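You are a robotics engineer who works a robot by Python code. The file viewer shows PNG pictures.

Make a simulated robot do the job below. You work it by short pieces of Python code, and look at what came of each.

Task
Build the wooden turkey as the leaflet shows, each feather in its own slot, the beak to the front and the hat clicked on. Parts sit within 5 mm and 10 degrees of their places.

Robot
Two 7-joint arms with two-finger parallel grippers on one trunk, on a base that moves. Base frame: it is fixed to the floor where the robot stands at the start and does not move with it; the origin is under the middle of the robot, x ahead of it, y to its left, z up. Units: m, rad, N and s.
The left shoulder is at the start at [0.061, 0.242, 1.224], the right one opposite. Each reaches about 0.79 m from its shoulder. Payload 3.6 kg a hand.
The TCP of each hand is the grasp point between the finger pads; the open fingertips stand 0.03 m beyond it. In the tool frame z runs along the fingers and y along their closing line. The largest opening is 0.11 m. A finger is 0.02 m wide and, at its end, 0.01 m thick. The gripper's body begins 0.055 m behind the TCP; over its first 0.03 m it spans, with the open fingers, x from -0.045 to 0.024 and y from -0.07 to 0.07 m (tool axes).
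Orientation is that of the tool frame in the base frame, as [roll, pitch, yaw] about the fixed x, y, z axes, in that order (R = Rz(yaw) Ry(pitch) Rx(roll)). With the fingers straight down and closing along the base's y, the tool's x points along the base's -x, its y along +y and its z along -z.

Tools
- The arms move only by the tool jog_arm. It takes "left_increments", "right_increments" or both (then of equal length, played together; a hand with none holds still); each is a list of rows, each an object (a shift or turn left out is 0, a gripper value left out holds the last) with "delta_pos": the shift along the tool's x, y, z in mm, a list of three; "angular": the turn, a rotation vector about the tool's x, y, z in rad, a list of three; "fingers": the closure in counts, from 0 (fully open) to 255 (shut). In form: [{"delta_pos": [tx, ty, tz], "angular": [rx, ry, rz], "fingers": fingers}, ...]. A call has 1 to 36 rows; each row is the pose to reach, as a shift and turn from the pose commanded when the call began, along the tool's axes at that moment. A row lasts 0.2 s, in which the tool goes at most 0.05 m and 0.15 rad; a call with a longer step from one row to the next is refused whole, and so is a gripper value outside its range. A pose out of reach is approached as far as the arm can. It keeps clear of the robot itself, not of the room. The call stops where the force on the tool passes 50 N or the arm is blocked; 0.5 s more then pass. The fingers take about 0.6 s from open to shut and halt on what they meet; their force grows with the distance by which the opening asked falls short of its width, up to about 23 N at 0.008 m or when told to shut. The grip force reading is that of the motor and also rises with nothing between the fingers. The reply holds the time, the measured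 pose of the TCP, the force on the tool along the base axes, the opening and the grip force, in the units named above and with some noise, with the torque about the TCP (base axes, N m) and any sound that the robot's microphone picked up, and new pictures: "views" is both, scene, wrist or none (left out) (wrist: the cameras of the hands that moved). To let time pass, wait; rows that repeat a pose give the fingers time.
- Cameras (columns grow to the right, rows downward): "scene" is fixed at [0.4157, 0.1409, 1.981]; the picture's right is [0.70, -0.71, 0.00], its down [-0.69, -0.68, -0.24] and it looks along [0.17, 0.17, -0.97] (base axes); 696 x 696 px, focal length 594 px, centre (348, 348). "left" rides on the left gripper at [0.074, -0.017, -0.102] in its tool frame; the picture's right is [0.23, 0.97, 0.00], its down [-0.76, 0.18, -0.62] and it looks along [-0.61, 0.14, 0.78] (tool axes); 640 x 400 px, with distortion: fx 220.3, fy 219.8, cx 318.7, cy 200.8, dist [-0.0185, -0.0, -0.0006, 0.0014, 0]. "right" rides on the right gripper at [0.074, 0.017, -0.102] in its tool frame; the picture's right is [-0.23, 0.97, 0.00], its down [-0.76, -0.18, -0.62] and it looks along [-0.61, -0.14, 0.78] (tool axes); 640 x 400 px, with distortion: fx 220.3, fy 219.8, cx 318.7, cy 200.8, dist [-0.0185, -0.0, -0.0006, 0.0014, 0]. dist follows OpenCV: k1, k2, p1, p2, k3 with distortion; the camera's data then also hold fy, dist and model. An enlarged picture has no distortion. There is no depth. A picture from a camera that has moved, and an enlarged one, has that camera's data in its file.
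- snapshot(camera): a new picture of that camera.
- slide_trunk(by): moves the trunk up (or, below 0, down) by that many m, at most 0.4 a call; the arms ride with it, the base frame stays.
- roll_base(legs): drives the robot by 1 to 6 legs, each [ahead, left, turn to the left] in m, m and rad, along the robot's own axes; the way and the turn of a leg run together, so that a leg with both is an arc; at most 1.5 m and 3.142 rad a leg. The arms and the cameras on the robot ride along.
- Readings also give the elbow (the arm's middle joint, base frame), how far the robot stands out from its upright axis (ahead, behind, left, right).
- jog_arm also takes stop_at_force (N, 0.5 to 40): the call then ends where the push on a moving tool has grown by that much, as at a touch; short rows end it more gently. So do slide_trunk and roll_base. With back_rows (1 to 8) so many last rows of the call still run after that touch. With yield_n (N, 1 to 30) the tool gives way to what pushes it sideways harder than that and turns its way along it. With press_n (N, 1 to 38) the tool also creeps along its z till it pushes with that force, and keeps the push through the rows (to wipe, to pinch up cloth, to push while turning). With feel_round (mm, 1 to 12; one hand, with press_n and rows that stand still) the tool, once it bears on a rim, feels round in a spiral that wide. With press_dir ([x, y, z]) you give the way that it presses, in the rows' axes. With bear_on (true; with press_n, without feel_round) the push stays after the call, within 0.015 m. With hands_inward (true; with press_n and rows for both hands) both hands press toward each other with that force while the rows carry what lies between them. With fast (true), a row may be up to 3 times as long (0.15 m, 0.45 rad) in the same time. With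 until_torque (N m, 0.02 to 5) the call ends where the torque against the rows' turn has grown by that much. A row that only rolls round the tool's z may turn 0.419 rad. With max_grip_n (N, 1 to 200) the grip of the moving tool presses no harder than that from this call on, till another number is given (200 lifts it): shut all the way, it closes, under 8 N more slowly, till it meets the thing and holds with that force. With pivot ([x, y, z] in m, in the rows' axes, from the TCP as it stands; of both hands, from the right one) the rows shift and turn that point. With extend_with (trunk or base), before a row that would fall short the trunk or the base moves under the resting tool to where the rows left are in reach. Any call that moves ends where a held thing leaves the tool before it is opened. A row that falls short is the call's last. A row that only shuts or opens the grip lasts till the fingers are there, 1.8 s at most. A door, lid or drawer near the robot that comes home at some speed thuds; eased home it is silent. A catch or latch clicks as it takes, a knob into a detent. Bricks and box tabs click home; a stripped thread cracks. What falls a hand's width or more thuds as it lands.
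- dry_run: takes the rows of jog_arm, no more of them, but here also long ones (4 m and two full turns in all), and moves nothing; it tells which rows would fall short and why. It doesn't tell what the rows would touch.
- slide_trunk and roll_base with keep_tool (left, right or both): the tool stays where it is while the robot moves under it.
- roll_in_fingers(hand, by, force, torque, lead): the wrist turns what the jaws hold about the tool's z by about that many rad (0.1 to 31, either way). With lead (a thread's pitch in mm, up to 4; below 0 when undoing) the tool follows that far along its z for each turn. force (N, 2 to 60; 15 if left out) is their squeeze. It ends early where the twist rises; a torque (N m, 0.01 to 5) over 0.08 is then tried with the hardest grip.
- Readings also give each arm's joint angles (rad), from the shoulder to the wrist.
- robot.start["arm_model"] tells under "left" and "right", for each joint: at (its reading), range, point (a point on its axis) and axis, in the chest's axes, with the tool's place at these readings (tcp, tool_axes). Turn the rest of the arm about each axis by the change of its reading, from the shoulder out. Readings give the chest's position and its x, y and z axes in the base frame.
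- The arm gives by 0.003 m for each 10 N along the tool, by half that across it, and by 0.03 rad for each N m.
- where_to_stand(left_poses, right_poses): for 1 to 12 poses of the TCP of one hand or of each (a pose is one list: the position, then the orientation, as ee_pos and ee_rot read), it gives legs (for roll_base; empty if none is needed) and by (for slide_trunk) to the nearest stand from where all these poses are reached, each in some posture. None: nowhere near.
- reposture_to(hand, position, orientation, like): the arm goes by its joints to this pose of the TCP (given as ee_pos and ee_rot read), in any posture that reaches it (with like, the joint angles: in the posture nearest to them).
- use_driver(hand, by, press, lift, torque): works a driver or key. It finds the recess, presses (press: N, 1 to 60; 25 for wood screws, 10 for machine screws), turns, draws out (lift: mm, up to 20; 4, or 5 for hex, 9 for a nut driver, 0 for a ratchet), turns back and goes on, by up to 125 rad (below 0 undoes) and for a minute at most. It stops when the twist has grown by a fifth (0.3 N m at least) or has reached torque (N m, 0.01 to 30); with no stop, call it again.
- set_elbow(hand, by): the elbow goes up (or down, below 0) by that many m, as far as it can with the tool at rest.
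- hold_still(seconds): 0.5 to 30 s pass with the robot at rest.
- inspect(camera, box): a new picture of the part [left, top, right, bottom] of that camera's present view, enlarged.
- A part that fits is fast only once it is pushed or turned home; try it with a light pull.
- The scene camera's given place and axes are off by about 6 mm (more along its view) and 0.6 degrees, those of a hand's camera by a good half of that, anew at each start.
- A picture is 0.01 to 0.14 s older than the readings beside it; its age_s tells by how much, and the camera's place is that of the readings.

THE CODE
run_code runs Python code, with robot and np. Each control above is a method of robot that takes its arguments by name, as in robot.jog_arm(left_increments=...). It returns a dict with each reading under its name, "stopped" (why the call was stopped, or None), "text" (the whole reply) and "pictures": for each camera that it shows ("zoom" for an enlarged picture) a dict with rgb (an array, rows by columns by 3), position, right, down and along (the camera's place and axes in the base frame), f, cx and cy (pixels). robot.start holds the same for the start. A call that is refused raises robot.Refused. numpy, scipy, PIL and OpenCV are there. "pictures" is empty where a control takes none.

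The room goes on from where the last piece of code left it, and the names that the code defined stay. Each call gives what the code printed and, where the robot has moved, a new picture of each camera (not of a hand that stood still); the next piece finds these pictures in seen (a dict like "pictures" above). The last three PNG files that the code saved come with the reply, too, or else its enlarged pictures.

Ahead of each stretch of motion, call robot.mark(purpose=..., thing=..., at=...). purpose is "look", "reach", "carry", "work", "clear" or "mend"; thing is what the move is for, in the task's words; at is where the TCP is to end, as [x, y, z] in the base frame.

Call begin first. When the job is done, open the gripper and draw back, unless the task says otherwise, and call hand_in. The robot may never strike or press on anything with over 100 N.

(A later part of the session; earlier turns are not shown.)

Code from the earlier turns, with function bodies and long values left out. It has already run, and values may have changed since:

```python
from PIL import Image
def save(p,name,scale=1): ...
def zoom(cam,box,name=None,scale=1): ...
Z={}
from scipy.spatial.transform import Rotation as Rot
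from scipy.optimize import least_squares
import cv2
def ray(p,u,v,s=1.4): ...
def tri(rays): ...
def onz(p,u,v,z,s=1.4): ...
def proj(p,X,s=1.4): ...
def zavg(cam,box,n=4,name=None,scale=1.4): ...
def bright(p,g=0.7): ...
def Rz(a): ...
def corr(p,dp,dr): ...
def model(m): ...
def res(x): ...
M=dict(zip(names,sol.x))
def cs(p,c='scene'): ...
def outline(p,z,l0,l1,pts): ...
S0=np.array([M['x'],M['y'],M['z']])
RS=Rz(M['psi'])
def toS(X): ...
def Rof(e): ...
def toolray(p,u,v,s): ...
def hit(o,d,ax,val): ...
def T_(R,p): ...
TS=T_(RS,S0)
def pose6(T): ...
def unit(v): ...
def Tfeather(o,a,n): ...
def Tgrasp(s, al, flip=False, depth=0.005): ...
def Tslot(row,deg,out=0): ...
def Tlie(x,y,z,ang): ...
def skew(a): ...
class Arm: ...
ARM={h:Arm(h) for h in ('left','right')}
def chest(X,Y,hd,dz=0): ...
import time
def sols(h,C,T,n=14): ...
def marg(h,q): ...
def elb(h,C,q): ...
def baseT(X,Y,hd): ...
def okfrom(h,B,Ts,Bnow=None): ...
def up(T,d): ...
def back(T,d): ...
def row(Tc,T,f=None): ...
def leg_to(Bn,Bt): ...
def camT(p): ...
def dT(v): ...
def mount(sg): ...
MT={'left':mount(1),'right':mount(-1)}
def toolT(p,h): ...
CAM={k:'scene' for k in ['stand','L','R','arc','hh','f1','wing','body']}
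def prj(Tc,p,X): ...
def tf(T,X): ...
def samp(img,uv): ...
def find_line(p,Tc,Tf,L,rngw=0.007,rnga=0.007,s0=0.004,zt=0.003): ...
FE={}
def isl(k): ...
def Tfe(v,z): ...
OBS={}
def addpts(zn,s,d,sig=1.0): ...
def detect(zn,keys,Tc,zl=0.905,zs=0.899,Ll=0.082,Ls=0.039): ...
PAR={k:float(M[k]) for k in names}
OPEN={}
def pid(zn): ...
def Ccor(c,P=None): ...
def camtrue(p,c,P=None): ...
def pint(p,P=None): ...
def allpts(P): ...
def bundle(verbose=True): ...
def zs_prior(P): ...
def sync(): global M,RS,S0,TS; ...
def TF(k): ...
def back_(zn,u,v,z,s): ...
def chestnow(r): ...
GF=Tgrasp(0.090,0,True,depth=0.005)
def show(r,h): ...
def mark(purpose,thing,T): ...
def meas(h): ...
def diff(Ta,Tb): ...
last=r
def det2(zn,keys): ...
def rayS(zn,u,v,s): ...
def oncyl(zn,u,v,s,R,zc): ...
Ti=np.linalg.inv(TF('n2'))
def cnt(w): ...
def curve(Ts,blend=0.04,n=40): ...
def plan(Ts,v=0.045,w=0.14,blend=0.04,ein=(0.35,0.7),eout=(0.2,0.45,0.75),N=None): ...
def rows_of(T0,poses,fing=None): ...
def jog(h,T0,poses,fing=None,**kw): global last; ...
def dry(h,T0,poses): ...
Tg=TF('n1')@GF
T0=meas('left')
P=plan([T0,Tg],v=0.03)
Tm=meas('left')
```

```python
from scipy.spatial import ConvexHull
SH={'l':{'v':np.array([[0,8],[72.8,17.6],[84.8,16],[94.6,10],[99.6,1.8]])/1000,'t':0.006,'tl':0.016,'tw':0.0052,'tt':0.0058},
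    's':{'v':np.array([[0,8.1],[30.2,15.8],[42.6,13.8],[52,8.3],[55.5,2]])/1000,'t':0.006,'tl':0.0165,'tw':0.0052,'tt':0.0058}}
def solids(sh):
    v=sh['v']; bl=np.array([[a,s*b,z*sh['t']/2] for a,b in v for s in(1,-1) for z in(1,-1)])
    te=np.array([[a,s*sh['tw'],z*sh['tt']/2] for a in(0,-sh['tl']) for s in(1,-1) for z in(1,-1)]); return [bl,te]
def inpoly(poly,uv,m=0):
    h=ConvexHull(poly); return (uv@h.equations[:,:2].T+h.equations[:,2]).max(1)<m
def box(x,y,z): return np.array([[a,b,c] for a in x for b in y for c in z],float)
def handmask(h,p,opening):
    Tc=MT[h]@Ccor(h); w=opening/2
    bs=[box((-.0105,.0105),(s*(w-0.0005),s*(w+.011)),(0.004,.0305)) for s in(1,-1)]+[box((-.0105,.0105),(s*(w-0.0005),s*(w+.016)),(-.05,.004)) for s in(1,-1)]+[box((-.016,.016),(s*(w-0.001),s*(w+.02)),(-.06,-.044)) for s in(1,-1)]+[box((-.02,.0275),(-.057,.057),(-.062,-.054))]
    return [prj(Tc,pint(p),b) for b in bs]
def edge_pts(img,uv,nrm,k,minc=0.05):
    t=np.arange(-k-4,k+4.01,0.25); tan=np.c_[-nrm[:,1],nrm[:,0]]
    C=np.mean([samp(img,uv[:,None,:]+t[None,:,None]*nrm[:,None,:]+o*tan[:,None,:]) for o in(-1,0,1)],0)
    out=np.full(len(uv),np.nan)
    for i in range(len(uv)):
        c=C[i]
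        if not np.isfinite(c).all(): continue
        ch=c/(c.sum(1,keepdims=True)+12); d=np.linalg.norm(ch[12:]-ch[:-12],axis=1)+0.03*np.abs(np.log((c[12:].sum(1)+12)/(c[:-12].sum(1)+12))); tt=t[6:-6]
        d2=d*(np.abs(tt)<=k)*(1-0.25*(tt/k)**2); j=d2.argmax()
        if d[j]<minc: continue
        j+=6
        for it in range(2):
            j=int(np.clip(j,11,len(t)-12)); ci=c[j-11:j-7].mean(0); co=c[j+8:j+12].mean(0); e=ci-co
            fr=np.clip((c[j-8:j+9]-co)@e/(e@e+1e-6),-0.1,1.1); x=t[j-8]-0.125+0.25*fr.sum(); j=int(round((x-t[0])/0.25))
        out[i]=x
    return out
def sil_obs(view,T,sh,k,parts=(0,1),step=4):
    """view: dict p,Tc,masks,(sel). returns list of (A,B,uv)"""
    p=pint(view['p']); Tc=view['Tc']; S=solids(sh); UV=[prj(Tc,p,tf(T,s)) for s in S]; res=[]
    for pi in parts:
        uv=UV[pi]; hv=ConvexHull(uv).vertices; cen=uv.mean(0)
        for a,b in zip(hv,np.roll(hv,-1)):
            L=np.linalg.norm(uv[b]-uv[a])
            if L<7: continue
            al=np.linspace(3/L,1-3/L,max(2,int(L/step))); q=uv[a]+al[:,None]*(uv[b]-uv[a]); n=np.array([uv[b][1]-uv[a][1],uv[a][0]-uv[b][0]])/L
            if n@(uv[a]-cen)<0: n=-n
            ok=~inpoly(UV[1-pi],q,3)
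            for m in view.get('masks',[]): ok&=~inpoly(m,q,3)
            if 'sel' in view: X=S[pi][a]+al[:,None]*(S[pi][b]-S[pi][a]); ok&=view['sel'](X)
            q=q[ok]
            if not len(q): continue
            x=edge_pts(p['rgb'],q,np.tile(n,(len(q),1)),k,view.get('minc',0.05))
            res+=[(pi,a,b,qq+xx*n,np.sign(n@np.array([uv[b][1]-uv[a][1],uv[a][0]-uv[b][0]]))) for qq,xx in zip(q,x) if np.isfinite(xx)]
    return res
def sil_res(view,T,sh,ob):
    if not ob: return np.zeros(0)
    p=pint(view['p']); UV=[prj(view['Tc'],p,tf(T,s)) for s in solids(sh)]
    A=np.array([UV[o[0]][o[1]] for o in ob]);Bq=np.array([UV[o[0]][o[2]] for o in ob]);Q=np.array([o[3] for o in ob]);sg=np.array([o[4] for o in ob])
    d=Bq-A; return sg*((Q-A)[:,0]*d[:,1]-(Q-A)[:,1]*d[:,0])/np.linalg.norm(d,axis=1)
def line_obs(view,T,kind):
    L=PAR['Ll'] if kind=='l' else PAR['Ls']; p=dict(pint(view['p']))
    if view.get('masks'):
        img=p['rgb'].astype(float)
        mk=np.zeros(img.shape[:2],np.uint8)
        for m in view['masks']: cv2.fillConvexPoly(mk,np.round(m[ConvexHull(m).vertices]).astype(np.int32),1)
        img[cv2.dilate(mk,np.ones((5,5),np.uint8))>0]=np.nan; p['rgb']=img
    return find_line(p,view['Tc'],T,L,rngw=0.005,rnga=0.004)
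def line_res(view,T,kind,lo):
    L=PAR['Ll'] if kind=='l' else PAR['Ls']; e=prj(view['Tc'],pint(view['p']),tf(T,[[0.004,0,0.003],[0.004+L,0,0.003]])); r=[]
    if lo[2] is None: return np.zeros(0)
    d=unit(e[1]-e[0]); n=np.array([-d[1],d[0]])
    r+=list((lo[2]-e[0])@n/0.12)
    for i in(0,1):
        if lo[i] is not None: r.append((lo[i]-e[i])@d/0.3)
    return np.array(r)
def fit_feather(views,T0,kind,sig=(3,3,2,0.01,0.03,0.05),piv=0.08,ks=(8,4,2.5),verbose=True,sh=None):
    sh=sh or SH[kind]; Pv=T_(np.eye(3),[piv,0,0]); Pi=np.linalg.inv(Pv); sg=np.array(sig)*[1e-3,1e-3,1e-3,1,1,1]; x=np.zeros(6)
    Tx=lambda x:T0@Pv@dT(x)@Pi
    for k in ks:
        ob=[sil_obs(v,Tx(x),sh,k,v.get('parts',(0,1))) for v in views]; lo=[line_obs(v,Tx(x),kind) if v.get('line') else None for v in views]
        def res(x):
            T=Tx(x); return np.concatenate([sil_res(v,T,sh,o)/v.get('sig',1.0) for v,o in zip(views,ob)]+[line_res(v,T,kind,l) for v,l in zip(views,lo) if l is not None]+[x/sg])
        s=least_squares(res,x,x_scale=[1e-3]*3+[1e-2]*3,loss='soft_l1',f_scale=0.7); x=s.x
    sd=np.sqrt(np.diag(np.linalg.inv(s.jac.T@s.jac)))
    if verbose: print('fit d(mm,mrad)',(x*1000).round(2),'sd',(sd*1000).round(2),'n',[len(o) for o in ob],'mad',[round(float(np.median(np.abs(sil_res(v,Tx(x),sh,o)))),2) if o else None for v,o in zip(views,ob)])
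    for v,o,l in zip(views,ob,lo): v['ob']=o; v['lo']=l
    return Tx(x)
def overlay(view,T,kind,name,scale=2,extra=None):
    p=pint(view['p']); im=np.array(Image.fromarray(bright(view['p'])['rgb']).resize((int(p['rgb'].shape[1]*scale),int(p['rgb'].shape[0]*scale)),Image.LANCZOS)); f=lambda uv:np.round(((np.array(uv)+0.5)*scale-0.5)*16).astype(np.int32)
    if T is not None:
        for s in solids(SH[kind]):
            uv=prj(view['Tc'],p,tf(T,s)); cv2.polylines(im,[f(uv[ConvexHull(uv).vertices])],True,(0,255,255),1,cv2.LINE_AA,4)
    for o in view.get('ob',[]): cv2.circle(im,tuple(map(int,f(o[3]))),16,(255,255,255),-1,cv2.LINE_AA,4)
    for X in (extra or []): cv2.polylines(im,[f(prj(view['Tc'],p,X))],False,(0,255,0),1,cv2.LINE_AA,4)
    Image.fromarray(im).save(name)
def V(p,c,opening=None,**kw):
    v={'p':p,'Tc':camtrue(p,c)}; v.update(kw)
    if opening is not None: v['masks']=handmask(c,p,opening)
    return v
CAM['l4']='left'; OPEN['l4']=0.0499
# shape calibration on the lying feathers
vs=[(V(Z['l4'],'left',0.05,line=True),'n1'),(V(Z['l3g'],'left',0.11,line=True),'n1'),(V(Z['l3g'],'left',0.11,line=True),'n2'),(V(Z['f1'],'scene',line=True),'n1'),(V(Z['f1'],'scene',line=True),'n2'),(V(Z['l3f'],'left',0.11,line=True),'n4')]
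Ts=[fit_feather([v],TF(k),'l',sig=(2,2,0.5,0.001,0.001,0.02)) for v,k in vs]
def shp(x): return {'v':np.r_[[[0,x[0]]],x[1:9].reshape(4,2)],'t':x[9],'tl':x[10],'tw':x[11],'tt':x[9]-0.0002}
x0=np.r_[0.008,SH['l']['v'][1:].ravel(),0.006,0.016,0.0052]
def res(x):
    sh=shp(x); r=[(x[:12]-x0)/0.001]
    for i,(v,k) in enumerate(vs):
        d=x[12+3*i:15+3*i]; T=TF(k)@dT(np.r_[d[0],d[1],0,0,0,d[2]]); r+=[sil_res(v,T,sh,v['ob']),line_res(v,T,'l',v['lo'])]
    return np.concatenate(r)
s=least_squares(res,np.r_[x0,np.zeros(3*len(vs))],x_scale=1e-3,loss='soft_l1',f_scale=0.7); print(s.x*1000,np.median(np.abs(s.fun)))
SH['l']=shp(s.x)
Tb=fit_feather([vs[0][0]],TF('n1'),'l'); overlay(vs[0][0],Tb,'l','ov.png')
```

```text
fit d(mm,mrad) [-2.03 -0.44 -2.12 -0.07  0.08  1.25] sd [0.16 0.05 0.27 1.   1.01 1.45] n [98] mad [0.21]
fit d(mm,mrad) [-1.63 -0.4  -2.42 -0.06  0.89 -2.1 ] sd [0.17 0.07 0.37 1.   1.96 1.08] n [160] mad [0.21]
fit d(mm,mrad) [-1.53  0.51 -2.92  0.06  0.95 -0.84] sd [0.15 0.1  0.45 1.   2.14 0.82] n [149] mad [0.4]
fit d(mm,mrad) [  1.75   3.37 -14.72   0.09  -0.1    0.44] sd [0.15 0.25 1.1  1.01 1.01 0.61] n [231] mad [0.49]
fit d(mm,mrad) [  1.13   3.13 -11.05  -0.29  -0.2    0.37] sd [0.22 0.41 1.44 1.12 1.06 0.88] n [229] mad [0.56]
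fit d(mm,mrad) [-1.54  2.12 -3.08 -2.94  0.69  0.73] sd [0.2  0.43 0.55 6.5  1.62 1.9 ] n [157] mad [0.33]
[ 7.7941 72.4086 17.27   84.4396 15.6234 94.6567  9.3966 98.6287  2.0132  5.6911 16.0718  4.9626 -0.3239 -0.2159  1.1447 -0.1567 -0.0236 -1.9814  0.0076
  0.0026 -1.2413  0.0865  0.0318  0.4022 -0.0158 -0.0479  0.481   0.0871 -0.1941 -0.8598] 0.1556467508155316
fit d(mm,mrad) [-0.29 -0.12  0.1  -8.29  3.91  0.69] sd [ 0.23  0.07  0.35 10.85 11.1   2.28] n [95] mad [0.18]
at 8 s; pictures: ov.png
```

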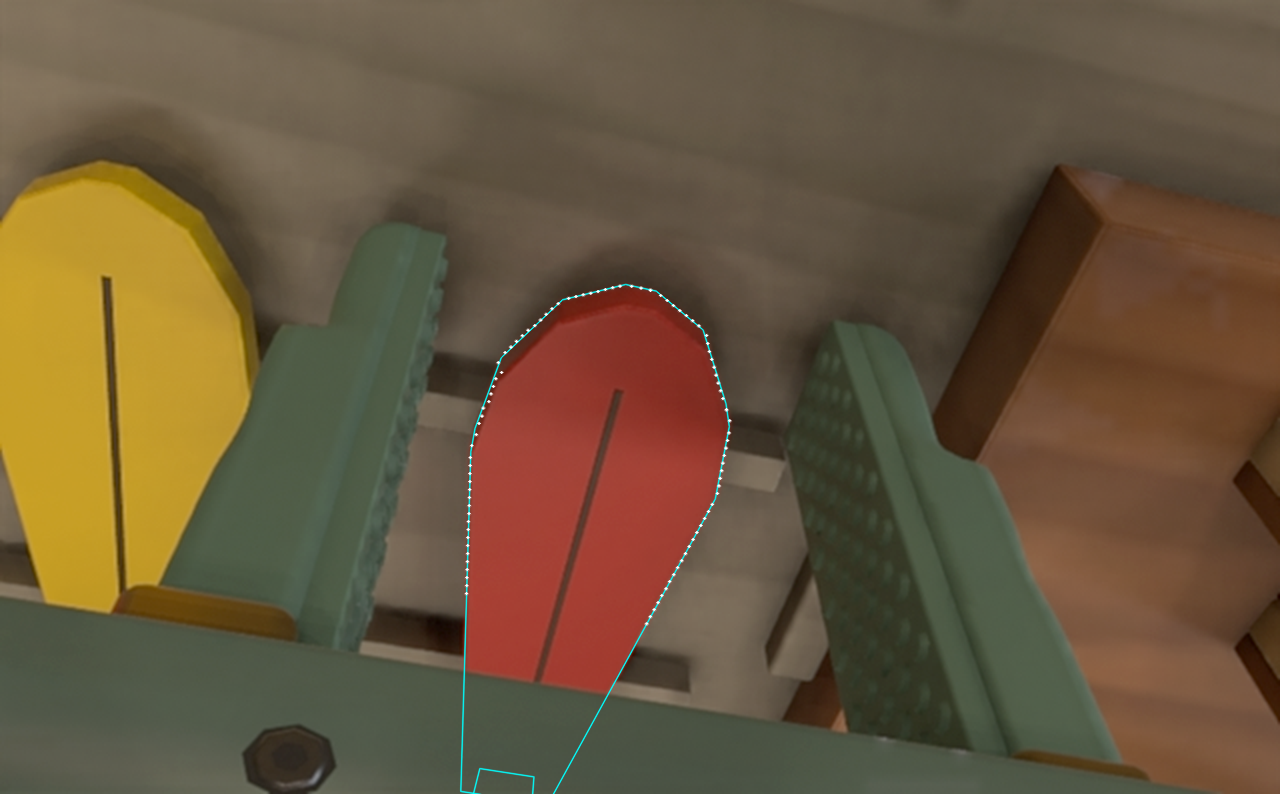

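```python
MASKX=0.0255
def handmask(h,p,opening):
    Tc=MT[h]@Ccor(h); w=opening/2
    bs=[box((-.0100,.0100),(s*(w-0.0003),s*(w+.011)),(0.004,.0302)) for s in(1,-1)]+[box((-.010,.010),(s*(w-0.0003),s*(w+.016)),(-.05,.004)) for s in(1,-1)]+[box((-.014,.014),(s*(w-0.0005),s*(w+.018)),(-.06,-.046)) for s in(1,-1)]+[box((-.02,0.0245),(-.057,.057),(-.062,-.0545))]
    return [prj(Tc,pint(p),b) for b in bs]
def inhand(h,Tg_ft,kind,opening,box_=None,sig=(3,2,1,0.01,0.015,0.05),piv=0.082,name=None):
    """Tg_ft: guess of the feather in the tool frame; returns the measured one and the tool pose"""
    p=zavg(h,box_ or [225,135,415,255],n=2); Tt=toolT(p,h); v=V(p,h,opening,line=True)
    T=fit_feather([v],Tt@Tg_ft,kind,sig=sig,piv=piv)
    if name: overlay(v,T,kind,name)
    return np.linalg.inv(Tt)@T,Tt
T0=meas('left')
Fpre,_=inhand('left',np.linalg.inv(T0)@TF('n1'),'l',0.05)
Tg=TF('n1')@GF
r=jog('left',T0,[Tg,Tg],{1:255})
F1,Tt=inhand('left',np.linalg.inv(meas('left'))@TF('n1'),'l',r['left_opening'],name='ov.png')
print(diff(Tg,Tt)); print('feather vs nominal grasp',diff(np.linalg.inv(GF),F1))
```

```text
fit d(mm,mrad) [-0.25 -0.09  0.16 -6.38  3.2   0.86] sd [0.16 0.05 0.26 7.76 6.68 1.35] n [140] mad [0.18]
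t 8.7 stop None pos [0.5109, 0.4237, 0.9242] F [0.4, 0.5, 0.6] Tq [-0.02, 0.02, -0.01] open 0.0317 grip 22.8 q [1.11, 0.951, -1.18, 1.876, 1.854, -1.929, -1.141]
    ["left joints allow a turn about the tool's z of: [1.92, -4.189]"]
fit d(mm,mrad) [-0.7  -0.02  0.4   1.2  -5.21 -8.43] sd [0.23 0.08 0.41 8.73 9.18 1.92] n [75] mad [0.17]
[-0.3 -0.2  0.4  4.9  5.9 -7.1]
feather vs nominal grasp [ -0.6   1.    0.9  -3.7   0.7 -15.5]
at 9 s; pictures: scene, left, ov.png
```

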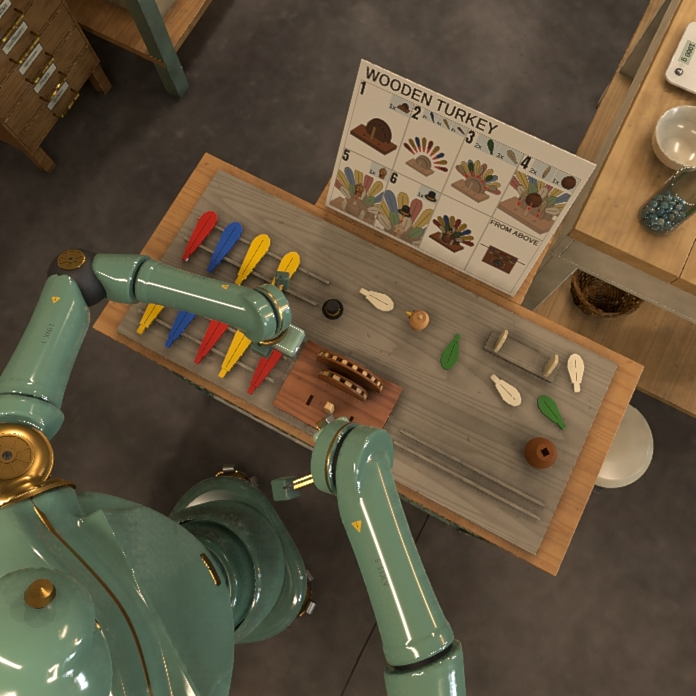

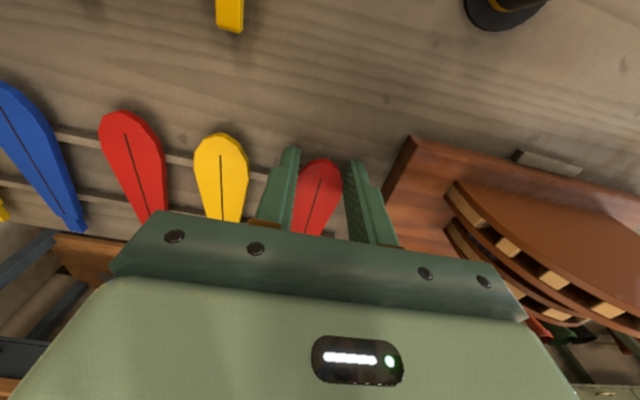

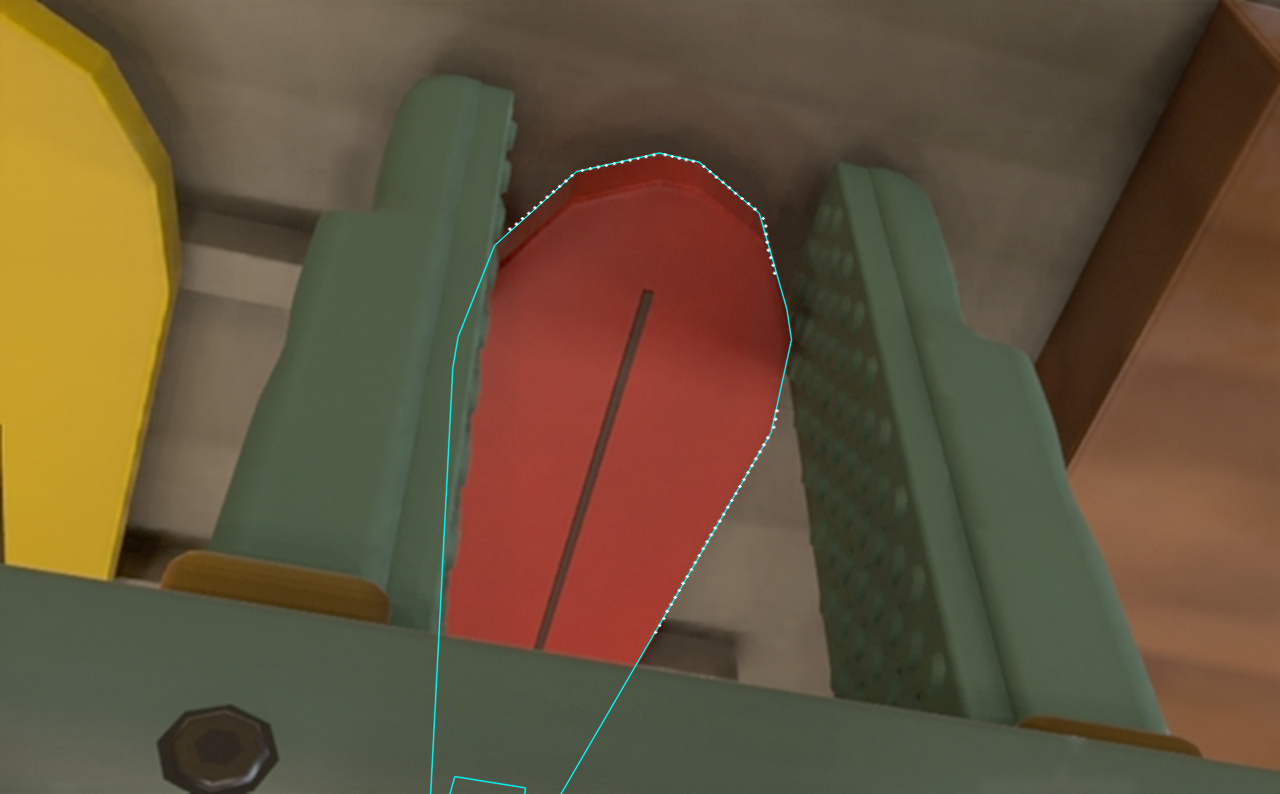

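```python
from scipy.spatial import cKDTree
def boxpts(x,y,z,d=0.005):
    g=[np.linspace(a,b,max(2,int(np.ceil((b-a)/d))+1)) for a,b in(x,y,z)]; Pq=np.stack(np.meshgrid(*g,indexing='ij'),-1); m=np.zeros(Pq.shape[:3],bool)
    m[0]=m[-1]=True; m[:,0]=m[:,-1]=True; m[:,:,0]=m[:,:,-1]=True; return Pq[m]
def cylpts(r,z0,z1,d=0.006):
    a=np.linspace(0,2*np.pi,max(8,int(2*np.pi*r/d)),endpoint=False); o=[[r*np.cos(t),r*np.sin(t),z] for t in a for z in np.linspace(z0,z1,max(2,int((z1-z0)/d)+1))]
    o+=[[q*np.cos(t),q*np.sin(t),z] for t in a for q in np.arange(0,r,d) for z in(z0,z1)]; return np.array(o)
def featherpts(kind,d=0.002):
    sh=SH[kind]; v=sh['v']; o=[]
    for s in np.arange(-sh['tl'],v[-1,0]+d/2,d):
        w=sh['tw'] if s<0 else np.interp(s,v[:,0],v[:,1]); o+=[[s,y,z] for y in np.linspace(-w,w,max(2,int(2*w/d)+1)) for z in(-.003,.003)]
    return np.array(o)
FP={k:featherpts(k) for k in 'ls'}
def handpts(h,op):
    w=op/2; sg=-1 if h=='left' else 1
    return {'fing':np.concatenate([boxpts((-.01,.01),sorted((s*w,s*(w+.0105))),(.004,.03),.0025) for s in(1,-1)]+[boxpts((-.01,.01),sorted((s*w,s*(w+.0155))),(-.055,.004),.004) for s in(1,-1)]),
     'body':np.concatenate([boxpts((-.02,.027),(-max(.056,w+.018),max(.056,w+.018)),(-.11,-.05),.007),boxpts((-.046,-.02),(-.04,.04),(-.11,-.055),.007),cylpts(.045,-.24,-.11,.01)]),
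     'cam':boxpts((.058,.104),(sg*.019-.022,sg*.019+.022),(-.13,-.085),.007)}
def arcpts(X,R,zc,t=0.0068):
    o=[]
    for r_ in np.arange(R+0.0005,0,-0.003):
        for a in np.arange(-np.pi/2,np.pi/2,0.002/r_): o+=[[X+s*t,r_*np.sin(a),zc+r_*np.cos(a)] for s in ((-1,-.5,0,.5,1) if r_>R else(-1,1))]
    return np.r_[np.array(o),boxpts((X-t,X+t),(-R,R),(0,zc),.003)]
WORLD={}
def world_static():
    WORLD['plate']=tf(TS,boxpts((-.07,.07),(-.1,.1),(-.018,0),.004)); WORLD['arcb']=tf(TS,arcpts(M['xb'],M['Rb'],M['zb'])); WORLD['arcf']=tf(TS,arcpts(M['xf'],M['Rf'],M['zf']))
    WORLD['post']=tf(TS,boxpts((-.036,-.024),(-.006,.006),(0,.066),.003))
    WORLD['rails']=np.concatenate([tf(TS,boxpts((x-.003,x+.003),(.12,.42),(-.018,-.011),.005)) for x in(-.03,.02,.138,.19)]+[tf(TS,boxpts((x-.003,x+.003),(-.42,-.12),(-.018,-.011),.005)) for x in(-.045,-.02)])
    WORLD['leaflet']=tf(TS,np.array([[.335+.9*z,y,z-.02] for y in np.arange(-.22,.225,.01) for z in np.arange(0,.25,.008)]))
world_static()
for k in FE: WORLD[k]=tf(TF(k),FP['l' if isl(k) else 's'])
WORLD['hat']=tf(TS,cylpts(.02,-.018,.012,.004)+[.148,.09,0]); WORLD['head']=tf(TS,cylpts(.021,-.018,.04,.004)+[.197,-.067,0]); WORLD['body']=tf(TS,cylpts(.03,-.018,.035,.004)+[.078,-.368,0])
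WORLD['holder']=tf(TS,boxpts((.2,.245),(-.34,-.2),(-.018,0),.004)); WORLD['wl']=tf(TS,boxpts((.205,.245),(-.222,-.214),(0,.045),.004)); WORLD['wr']=tf(TS,boxpts((.205,.245),(-.323,-.315),(0,.045),.004))
def other(h,T,op=0.11): return tf(T,np.concatenate(list(handpts(h,op).values())))
def check(h,poses,op,held=None,skip=(),extra=None,thr=0.02,T0=None):
    ks=[k for k in WORLD if k not in skip]; pts=[WORLD[k] for k in ks]
    if extra is not None: ks.append('otherhand'); pts.append(extra)
    lab=np.concatenate([[i]*len(p) for i,p in enumerate(pts)]); tree=cKDTree(np.concatenate(pts)); H=handpts(h,op)
    if held is not None: H['held']=held
    out=[]
    for i,T in enumerate(poses):
        o=[]
        for nm,q in H.items():
            X=tf(T,q); d,j=tree.query(X,distance_upper_bound=thr); m=d.argmin()
            if np.isfinite(d[m]): o.append('%s-%s %.0f'%(nm,ks[lab[j[m]]],d[m]*1000))
            Xs=(X-S0)@RS; on=(Xs[:,0]>-.1)&(Xs[:,0]<.33)&(np.abs(Xs[:,1])<.49)
            if on.any() and Xs[on,2].min()+.0178<thr: o.append('%s-table %.0f'%(nm,(Xs[on,2].min()+.0178)*1000))
        if o: out.append('%d:%s'%(i,','.join(o)))
    print('clear(%d rows)'%len(poses),' | '.join(out))
def Tslot(row,deg,out=0,front=0,lat=0):
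    th=np.radians(deg); e=np.array([0,np.sin(th),np.cos(th)])
    X,R,zc=(M['xb'],M['Rb']+0.0005,M['zb']) if row=='b' else (M['xf'],M['Rf']+0.0005,M['zf'])
    return TS@Tfeather(np.array([X-front,0,zc])+e*(R+out),e,[-1,0,0])@T_(np.eye(3),[0,lat,0])
def mix(A,Bq,a):
    return T_(A[:3,:3]@Rot.from_rotvec(Rot.from_matrix(A[:3,:3].T@Bq[:3,:3]).as_rotvec()*a).as_matrix(),A[:3,3]*(1-a)+Bq[:3,3]*a)
def atS(T,xyz): T=T.copy(); T[:3,3]=tf(TS,xyz)[0]; return T
TR=meas('right')
T0=meas('left'); Fi=np.linalg.inv(F1)
Tpre=Tslot('b',72,0.0195)@Fi; W1=Tslot('b',72,0.04,0.012)@Fi
Wa=up(T0,0.03); Wm=atS(mix(T0,W1,0.45),[0.02,0.185,0.095])
P=plan([T0,Wa,Wm,W1,Tpre],blend=[0.03,0.1,0.02])
check('left',P,0.032,held=tf(F1,FP['l']),skip=['n1'],extra=other('right',TR)); dry('left',T0,P)
```

```text
clear(18 rows) 0:fing-rails 13,fing-table 19,held-rails 15 | 16:held-arcb 11 | 17:held-arcb 3
dry 18 left hand would fall short: row 10, 11, 12, 13, 14, 15 (row 10: joint 4 at its end (1 is at the shoulder); short by 0.004 m and 0.157 rad; another posture of the arm reaches the last pose; with extend_with the robot looks for a place from which the rows are in reach)
at 9 s; pictures: scene
```

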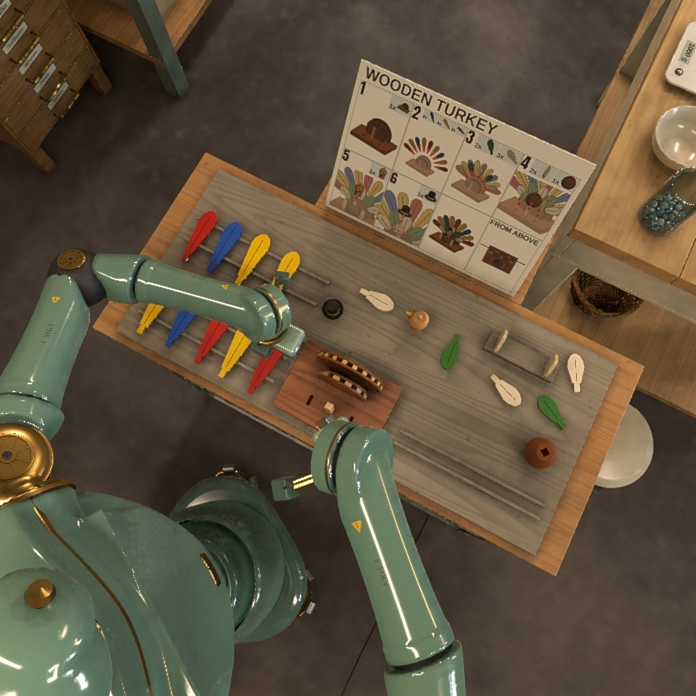

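```python
def shoulder(h,C): return tf(C,ARM[h].P[1])[0]
def wrist(T): return T[:3,3]-0.19*T[:3,2]
def tree_of(skip,extra):
    pts=[WORLD[k] for k in WORLD if k not in skip]+([extra] if extra is not None else []); return cKDTree(np.concatenate(pts))
def clearance(tree,Hp,T):
    X=tf(T,Hp); d=tree.query(X,distance_upper_bound=0.04)[0].min(); Xs=(X-S0)@RS; on=(Xs[:,0]>-.1)&(Xs[:,0]<.33)&(np.abs(Xs[:,1])<.49)
    return min(d,0.04,Xs[on,2].min()+.0178 if on.any() else 1)
def search(h,head,tail,op,held=None,skip=(),extra=None,need=0.02,n=160,dmin=0.272,dmax=0.57,fr=(0.35,0.65),seed_=0,Rmid=None,b0=0.03,b1=0.02,spread=(0.05,0.05,0.04)):
    """one free mid waypoint between head[-1] and tail[0]"""
    C=chestnow(last); sh=shoulder(h,C); tree=tree_of(skip,extra); Hp=np.concatenate([q[::3] for q in handpts(h,op).values()]+([held[::3]] if held is not None else []))
    A,Bq=head[-1],tail[0]; rg=np.random.default_rng(seed_); best=None; c0=np.array([0,0,0.02,np.mean(fr)])
    for i in range(n):
        x=c0+(rg.normal(size=4)*np.r_[spread,0.12]*(1 if i<n*0.5 else 0.35) if i else 0)
        if best is not None and i>=n*0.25: x=x-c0+best[1]
        x[3]=np.clip(x[3],*fr); Wm=mix(A,Bq,0.5); Wm[:3,:3]=mix(A,Bq,x[3])[:3,:3] if Rmid is None else Rmid; Wm[:3,3]+=RS@x[:3]
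        D,_=curve([A,Wm,Bq],blend=0.5,n=7)
        L=sum(np.linalg.norm(a[:3,3]-b[:3,3]) for a,b in zip(D[:-1],D[1:])); cost=L+0.1*abs(x[3]-0.5)
        dw=np.array([np.linalg.norm(wrist(T)-sh) for T in D]); cost+=8*max(0,min(dmin,dw[0],dw[-1])-dw.min())+8*max(0,dw.max()-max(dmax,dw[0],dw[-1]))
        if best is not None and cost>best[0]: continue
        cl=np.array([clearance(tree,Hp,T) for T in D]); lim=np.minimum(need,np.minimum(cl[0]+np.arange(len(D))*0.003,cl[-1]+np.arange(len(D))[::-1]*0.003)); cost+=10*np.maximum(0,lim-cl).max()+2*np.maximum(0,lim-cl).sum()
        if best is None or cost<best[0]: best=(cost,x,Wm,L,dw.min(),dw.max(),cl.min())
    print('search cost %.3f'%best[0],best[1].round(3),'L %.3f wrist %.3f..%.3f cl %.3f'%best[3:])
    return plan(head+[best[2]]+tail,blend=[b0]*(len(head)-1)+[0.5]+[b1]*(len(tail)-1))
t=time.time()
W1=Tslot('b',72,0.034,0.004)@Fi
P=search('left',[T0,up(T0,0.02)],[W1,Tpre],0.032,held=tf(F1,FP['l']),skip=['n1'],extra=other('right',TR)); print(time.time()-t)
check('left',P,0.032,held=tf(F1,FP['l']),skip=['n1'],extra=other('right',TR)); dry('left',T0,P)
print(np.round([toS(T[:3,3]) for T in P],3))
```

```text
search cost 0.172 [0.064 0.03  0.046 0.58 ] L 0.139 wrist 0.272..0.398 cl 0.018
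25.143542051315308
clear(17 rows) 0:fing-rails 14,fing-table 20,held-rails 15 | 2:held-rails 20 | 3:held-rails 18 | 4:held-rails 19 | 13:held-arcb 20 | 14:held-arcb 18 | 15:held-arcb 12 | 16:held-arcb 3
dry 17 every row is in reach
[[0.036 0.148 0.032]
 [0.041 0.152 0.043]
 [0.048 0.157 0.051]
 [0.055 0.163 0.059]
 [0.062 0.169 0.067]
 [0.068 0.175 0.075]
 [0.073 0.18  0.082]
 [0.075 0.184 0.087]
 [0.076 0.187 0.091]
 [0.073 0.188 0.093]
 [0.068 0.189 0.093]
 [0.058 0.188 0.091]
 [0.046 0.186 0.086]
 [0.034 0.183 0.082]
 [0.025 0.182 0.079]
 [0.021 0.175 0.075]
 [0.024 0.167 0.072]]
at 9 s; pictures: scene
```

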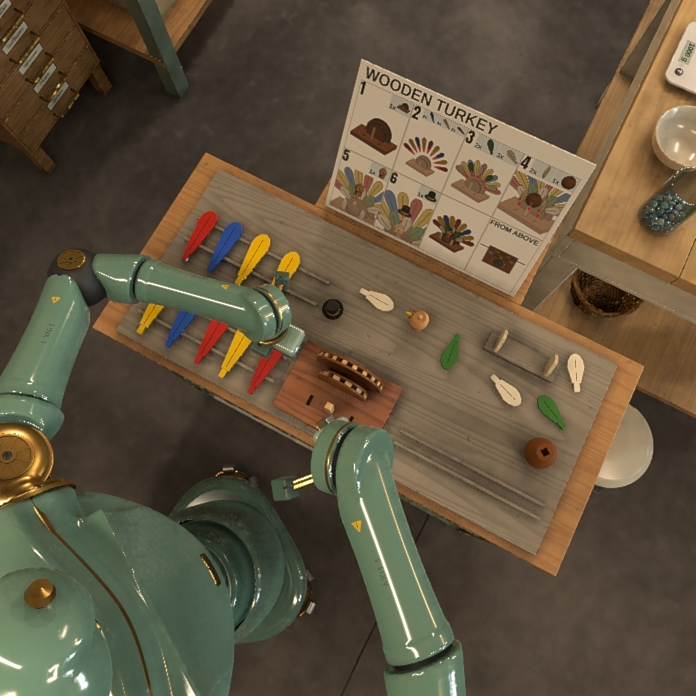

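```python
mark('carry','long red feather',Tpre)
r=jog('left',T0,P)
F2,Tt=inhand('left',F1,'l',r['left_opening'],name='ov.png'); print('pose err',diff(Tpre,Tt),'in-hand change',diff(F1,F2))
def nat(c,X):
    p=robot.snapshot(camera=c)['pictures'][c]; Tc=camtrue(p,c); Xc=(np.atleast_2d(X)-Tc[:3,3])@Tc[:3,:3]; xy=Xc[:,:2]/Xc[:,2:]
    if 'dist' in p: xy=xy*(1+p['dist'][0]*(xy**2).sum(1,keepdims=True))
    return xy*p['f']+[p['cx'],p['cy']],p
def look(c,X,half,n=3):
    uv,p=nat(c,X); u,v=uv.mean(0); H,W=p['rgb'].shape[:2]; hy=half*H/W
    u=np.clip(u,half,W-half); v=np.clip(v,hy,H-hy)
    return zavg(c,[int(round(u-half)),int(round(v-hy)),int(round(u+half)),int(round(v+hy))],n=n)
def slotlines(row,deg):
    T=Tslot(row,deg); return [tf(T,[[0,-.0067,-.0033],[0,.0067,-.0033],[0,.0067,.0033],[0,-.0067,.0033],[0,-.0067,-.0033]])]
Tf=Tt@F2
Xc=tf(Tf,[[0.015,0,0]])
vs_=V(look('scene',Xc,40),'scene'); vr_=V(look('right',Xc,55),'right',0.11)
overlay(vs_,Tf,'l','ovs.png',1.4,slotlines('b',72)); overlay(vr_,Tf,'l','ovr.png',2,slotlines('b',72))
print('tenon in slot frame',tf(np.linalg.inv(Tslot('b',72))@Tf,[-0.016,0,0])*1000)
```

```text
t 12.5 stop None pos [0.4934, 0.4395, 0.9797] F [0.1, -0.3, 0.7] Tq [0.01, 0.0, 0.03] open 0.0317 grip 22.5 q [0.379, 0.845, -1.075, 2.234, -0.255, -2.07, 0.415]
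    ["left joints allow a turn about the tool's z of: [4.363, -3.491]"]
fit d(mm,mrad) [ -0.28  -0.09  -0.71  -3.61 -29.24   5.93] sd [ 0.28  0.11  0.5   9.96 10.84  2.13] n [77] mad [0.2]
pose err [ 0.3  1.   1.7  3.5 -3.3 -3.4] in-hand change [ -0.2  -0.6  -3.1  -3.6 -29.2   5.9]
tenon in slot frame [[ 3.5037 -1.9782 -4.9055]]
at 12 s; pictures: scene, left, ov.png, ovs.png, ovr.png
```

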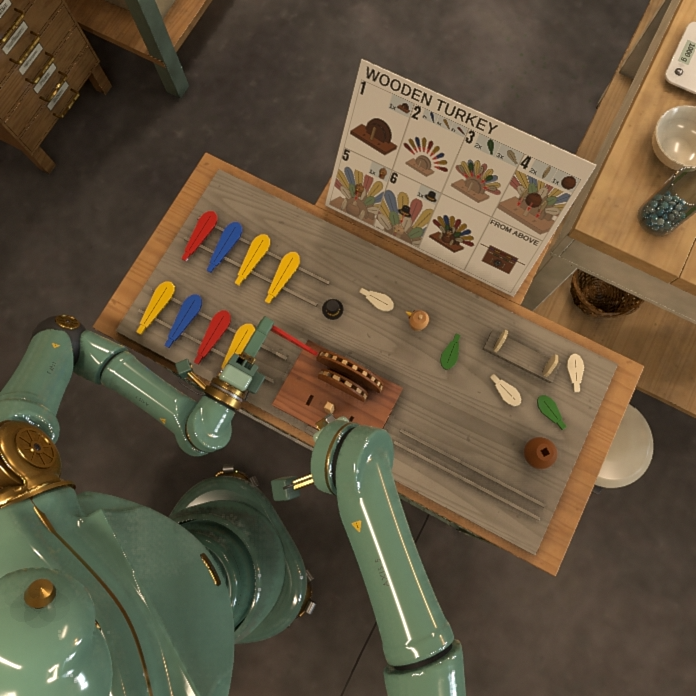

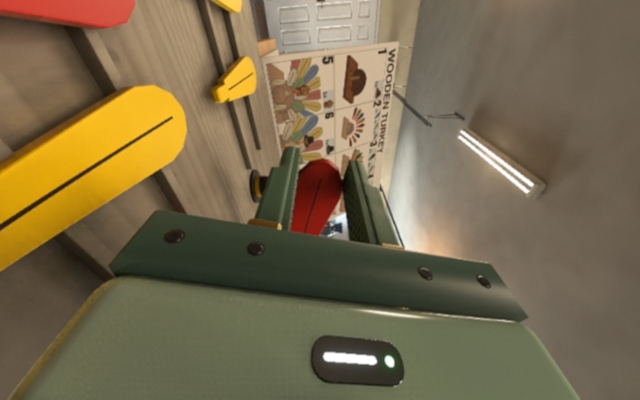

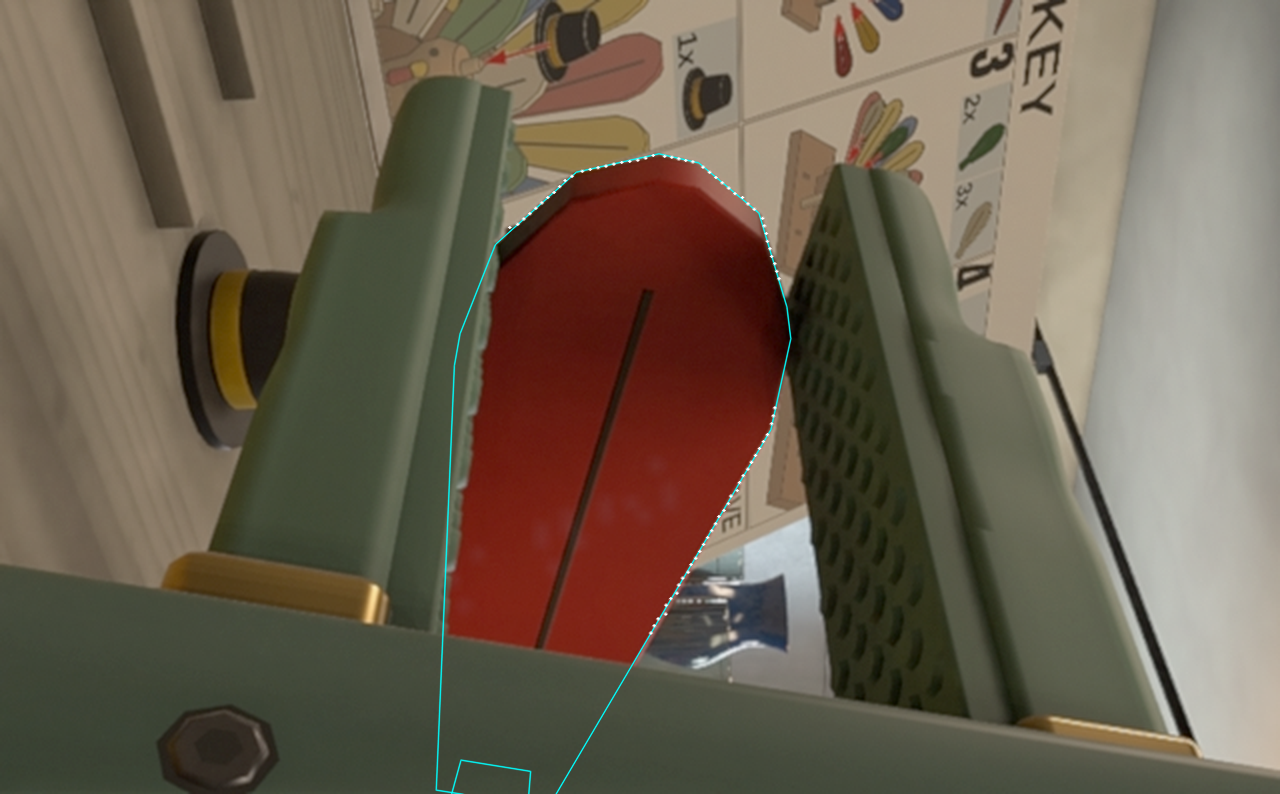

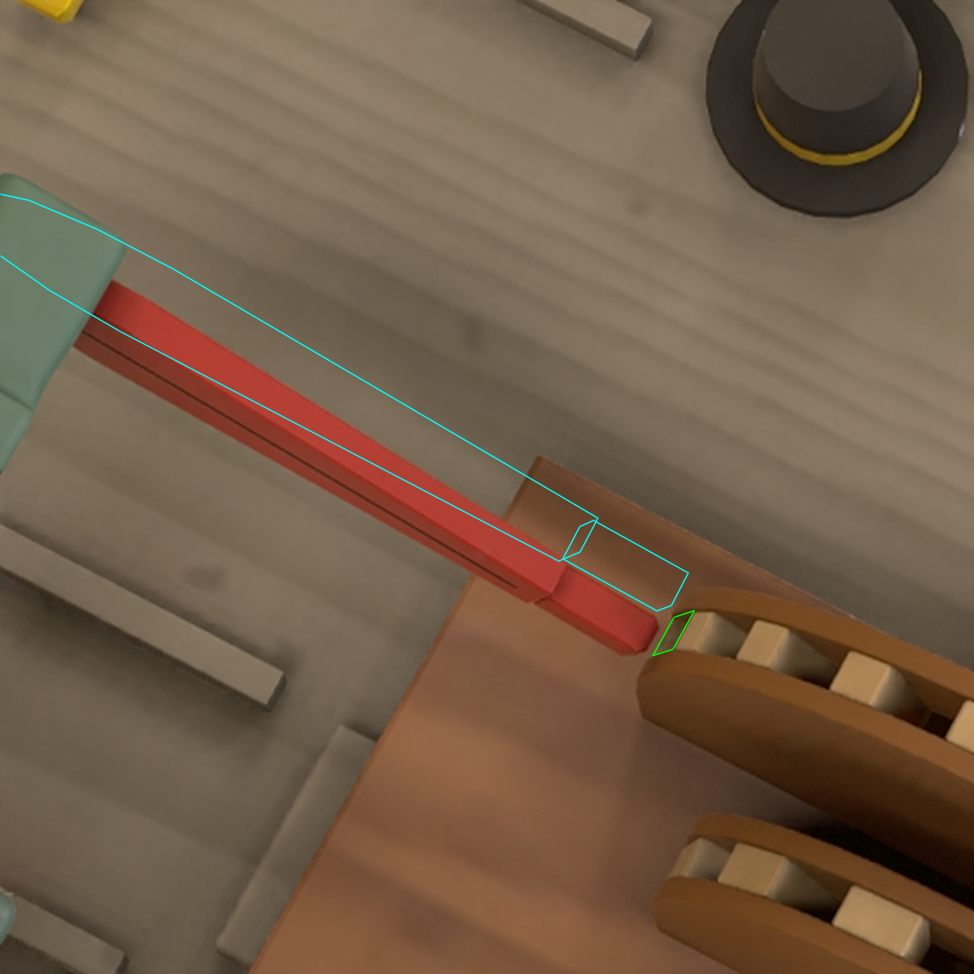

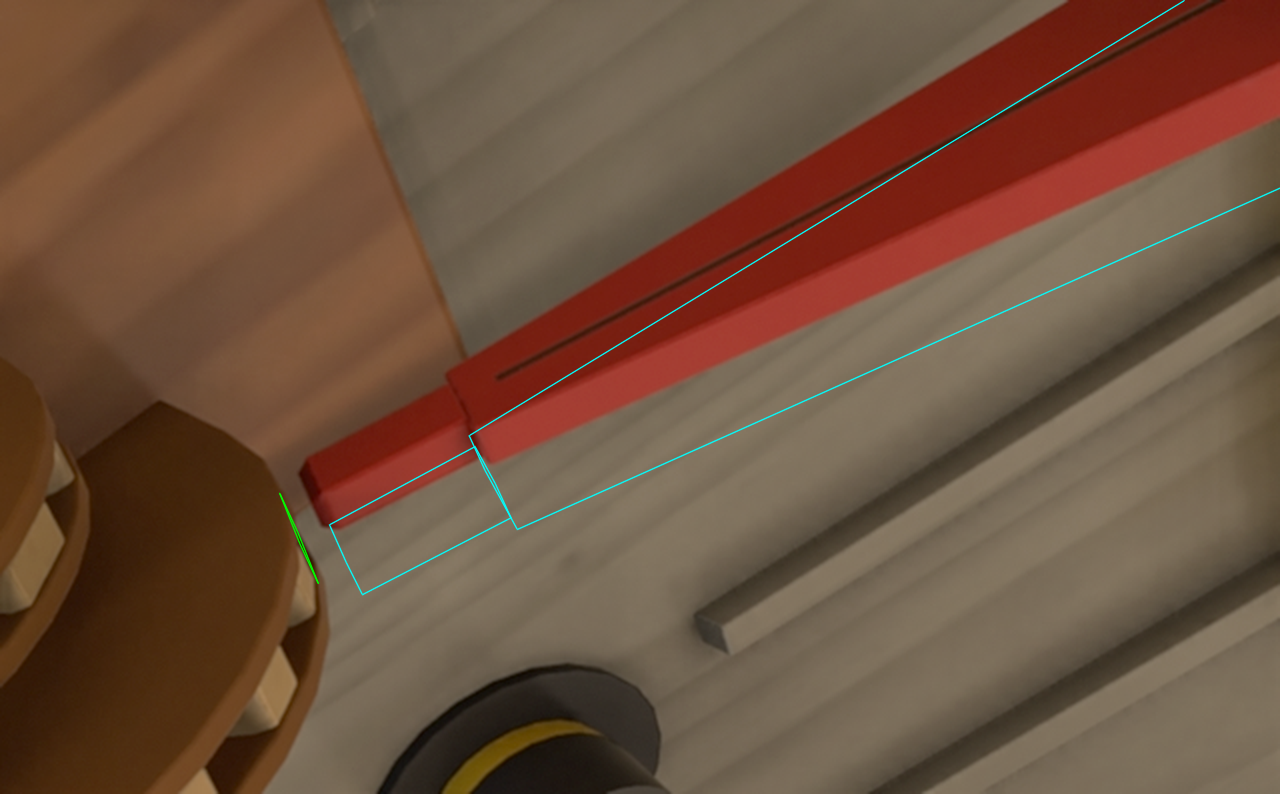

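```python
Z['l5a']=zavg('left',[0,60,240,210]); Z['l5b']=zavg('left',[180,0,330,115]); CAM['l5a']=CAM['l5b']='left'
save(bright(Z['l5a']),'l5a.png',2); save(bright(Z['l5b']),'l5b.png',2)
Z['s5']=look('scene',tf(Tt,[[0,0,0.0]]),40); CAM['s5']='scene'
v=V(Z['s5'],'scene'); w=0.0317/2
overlay(v,None,'l','s5.png',1.4,[tf(Tt,[[.01,w+.0105,-.05],[.01,w+.0105,.03],[-.01,w+.0105,.03],[-.01,w+.0105,-.05]])])
for zn,k in (('l5a','n2'),('l5b','f1')):
    print(zn,(prj(camtrue(Z[zn],'left'),pint(Z[zn]),[allpts(PAR)[k+':0'],allpts(PAR)[k+':1']])+0.5)*2-0.5)
```

```text
l5a [[-332.823   997.9273]
 [ 876.8008  325.0157]]
l5b [[433.0994 622.5825]
 [607.4076 512.0843]]
at 12 s; pictures: l5a.png, l5b.png, s5.png
```

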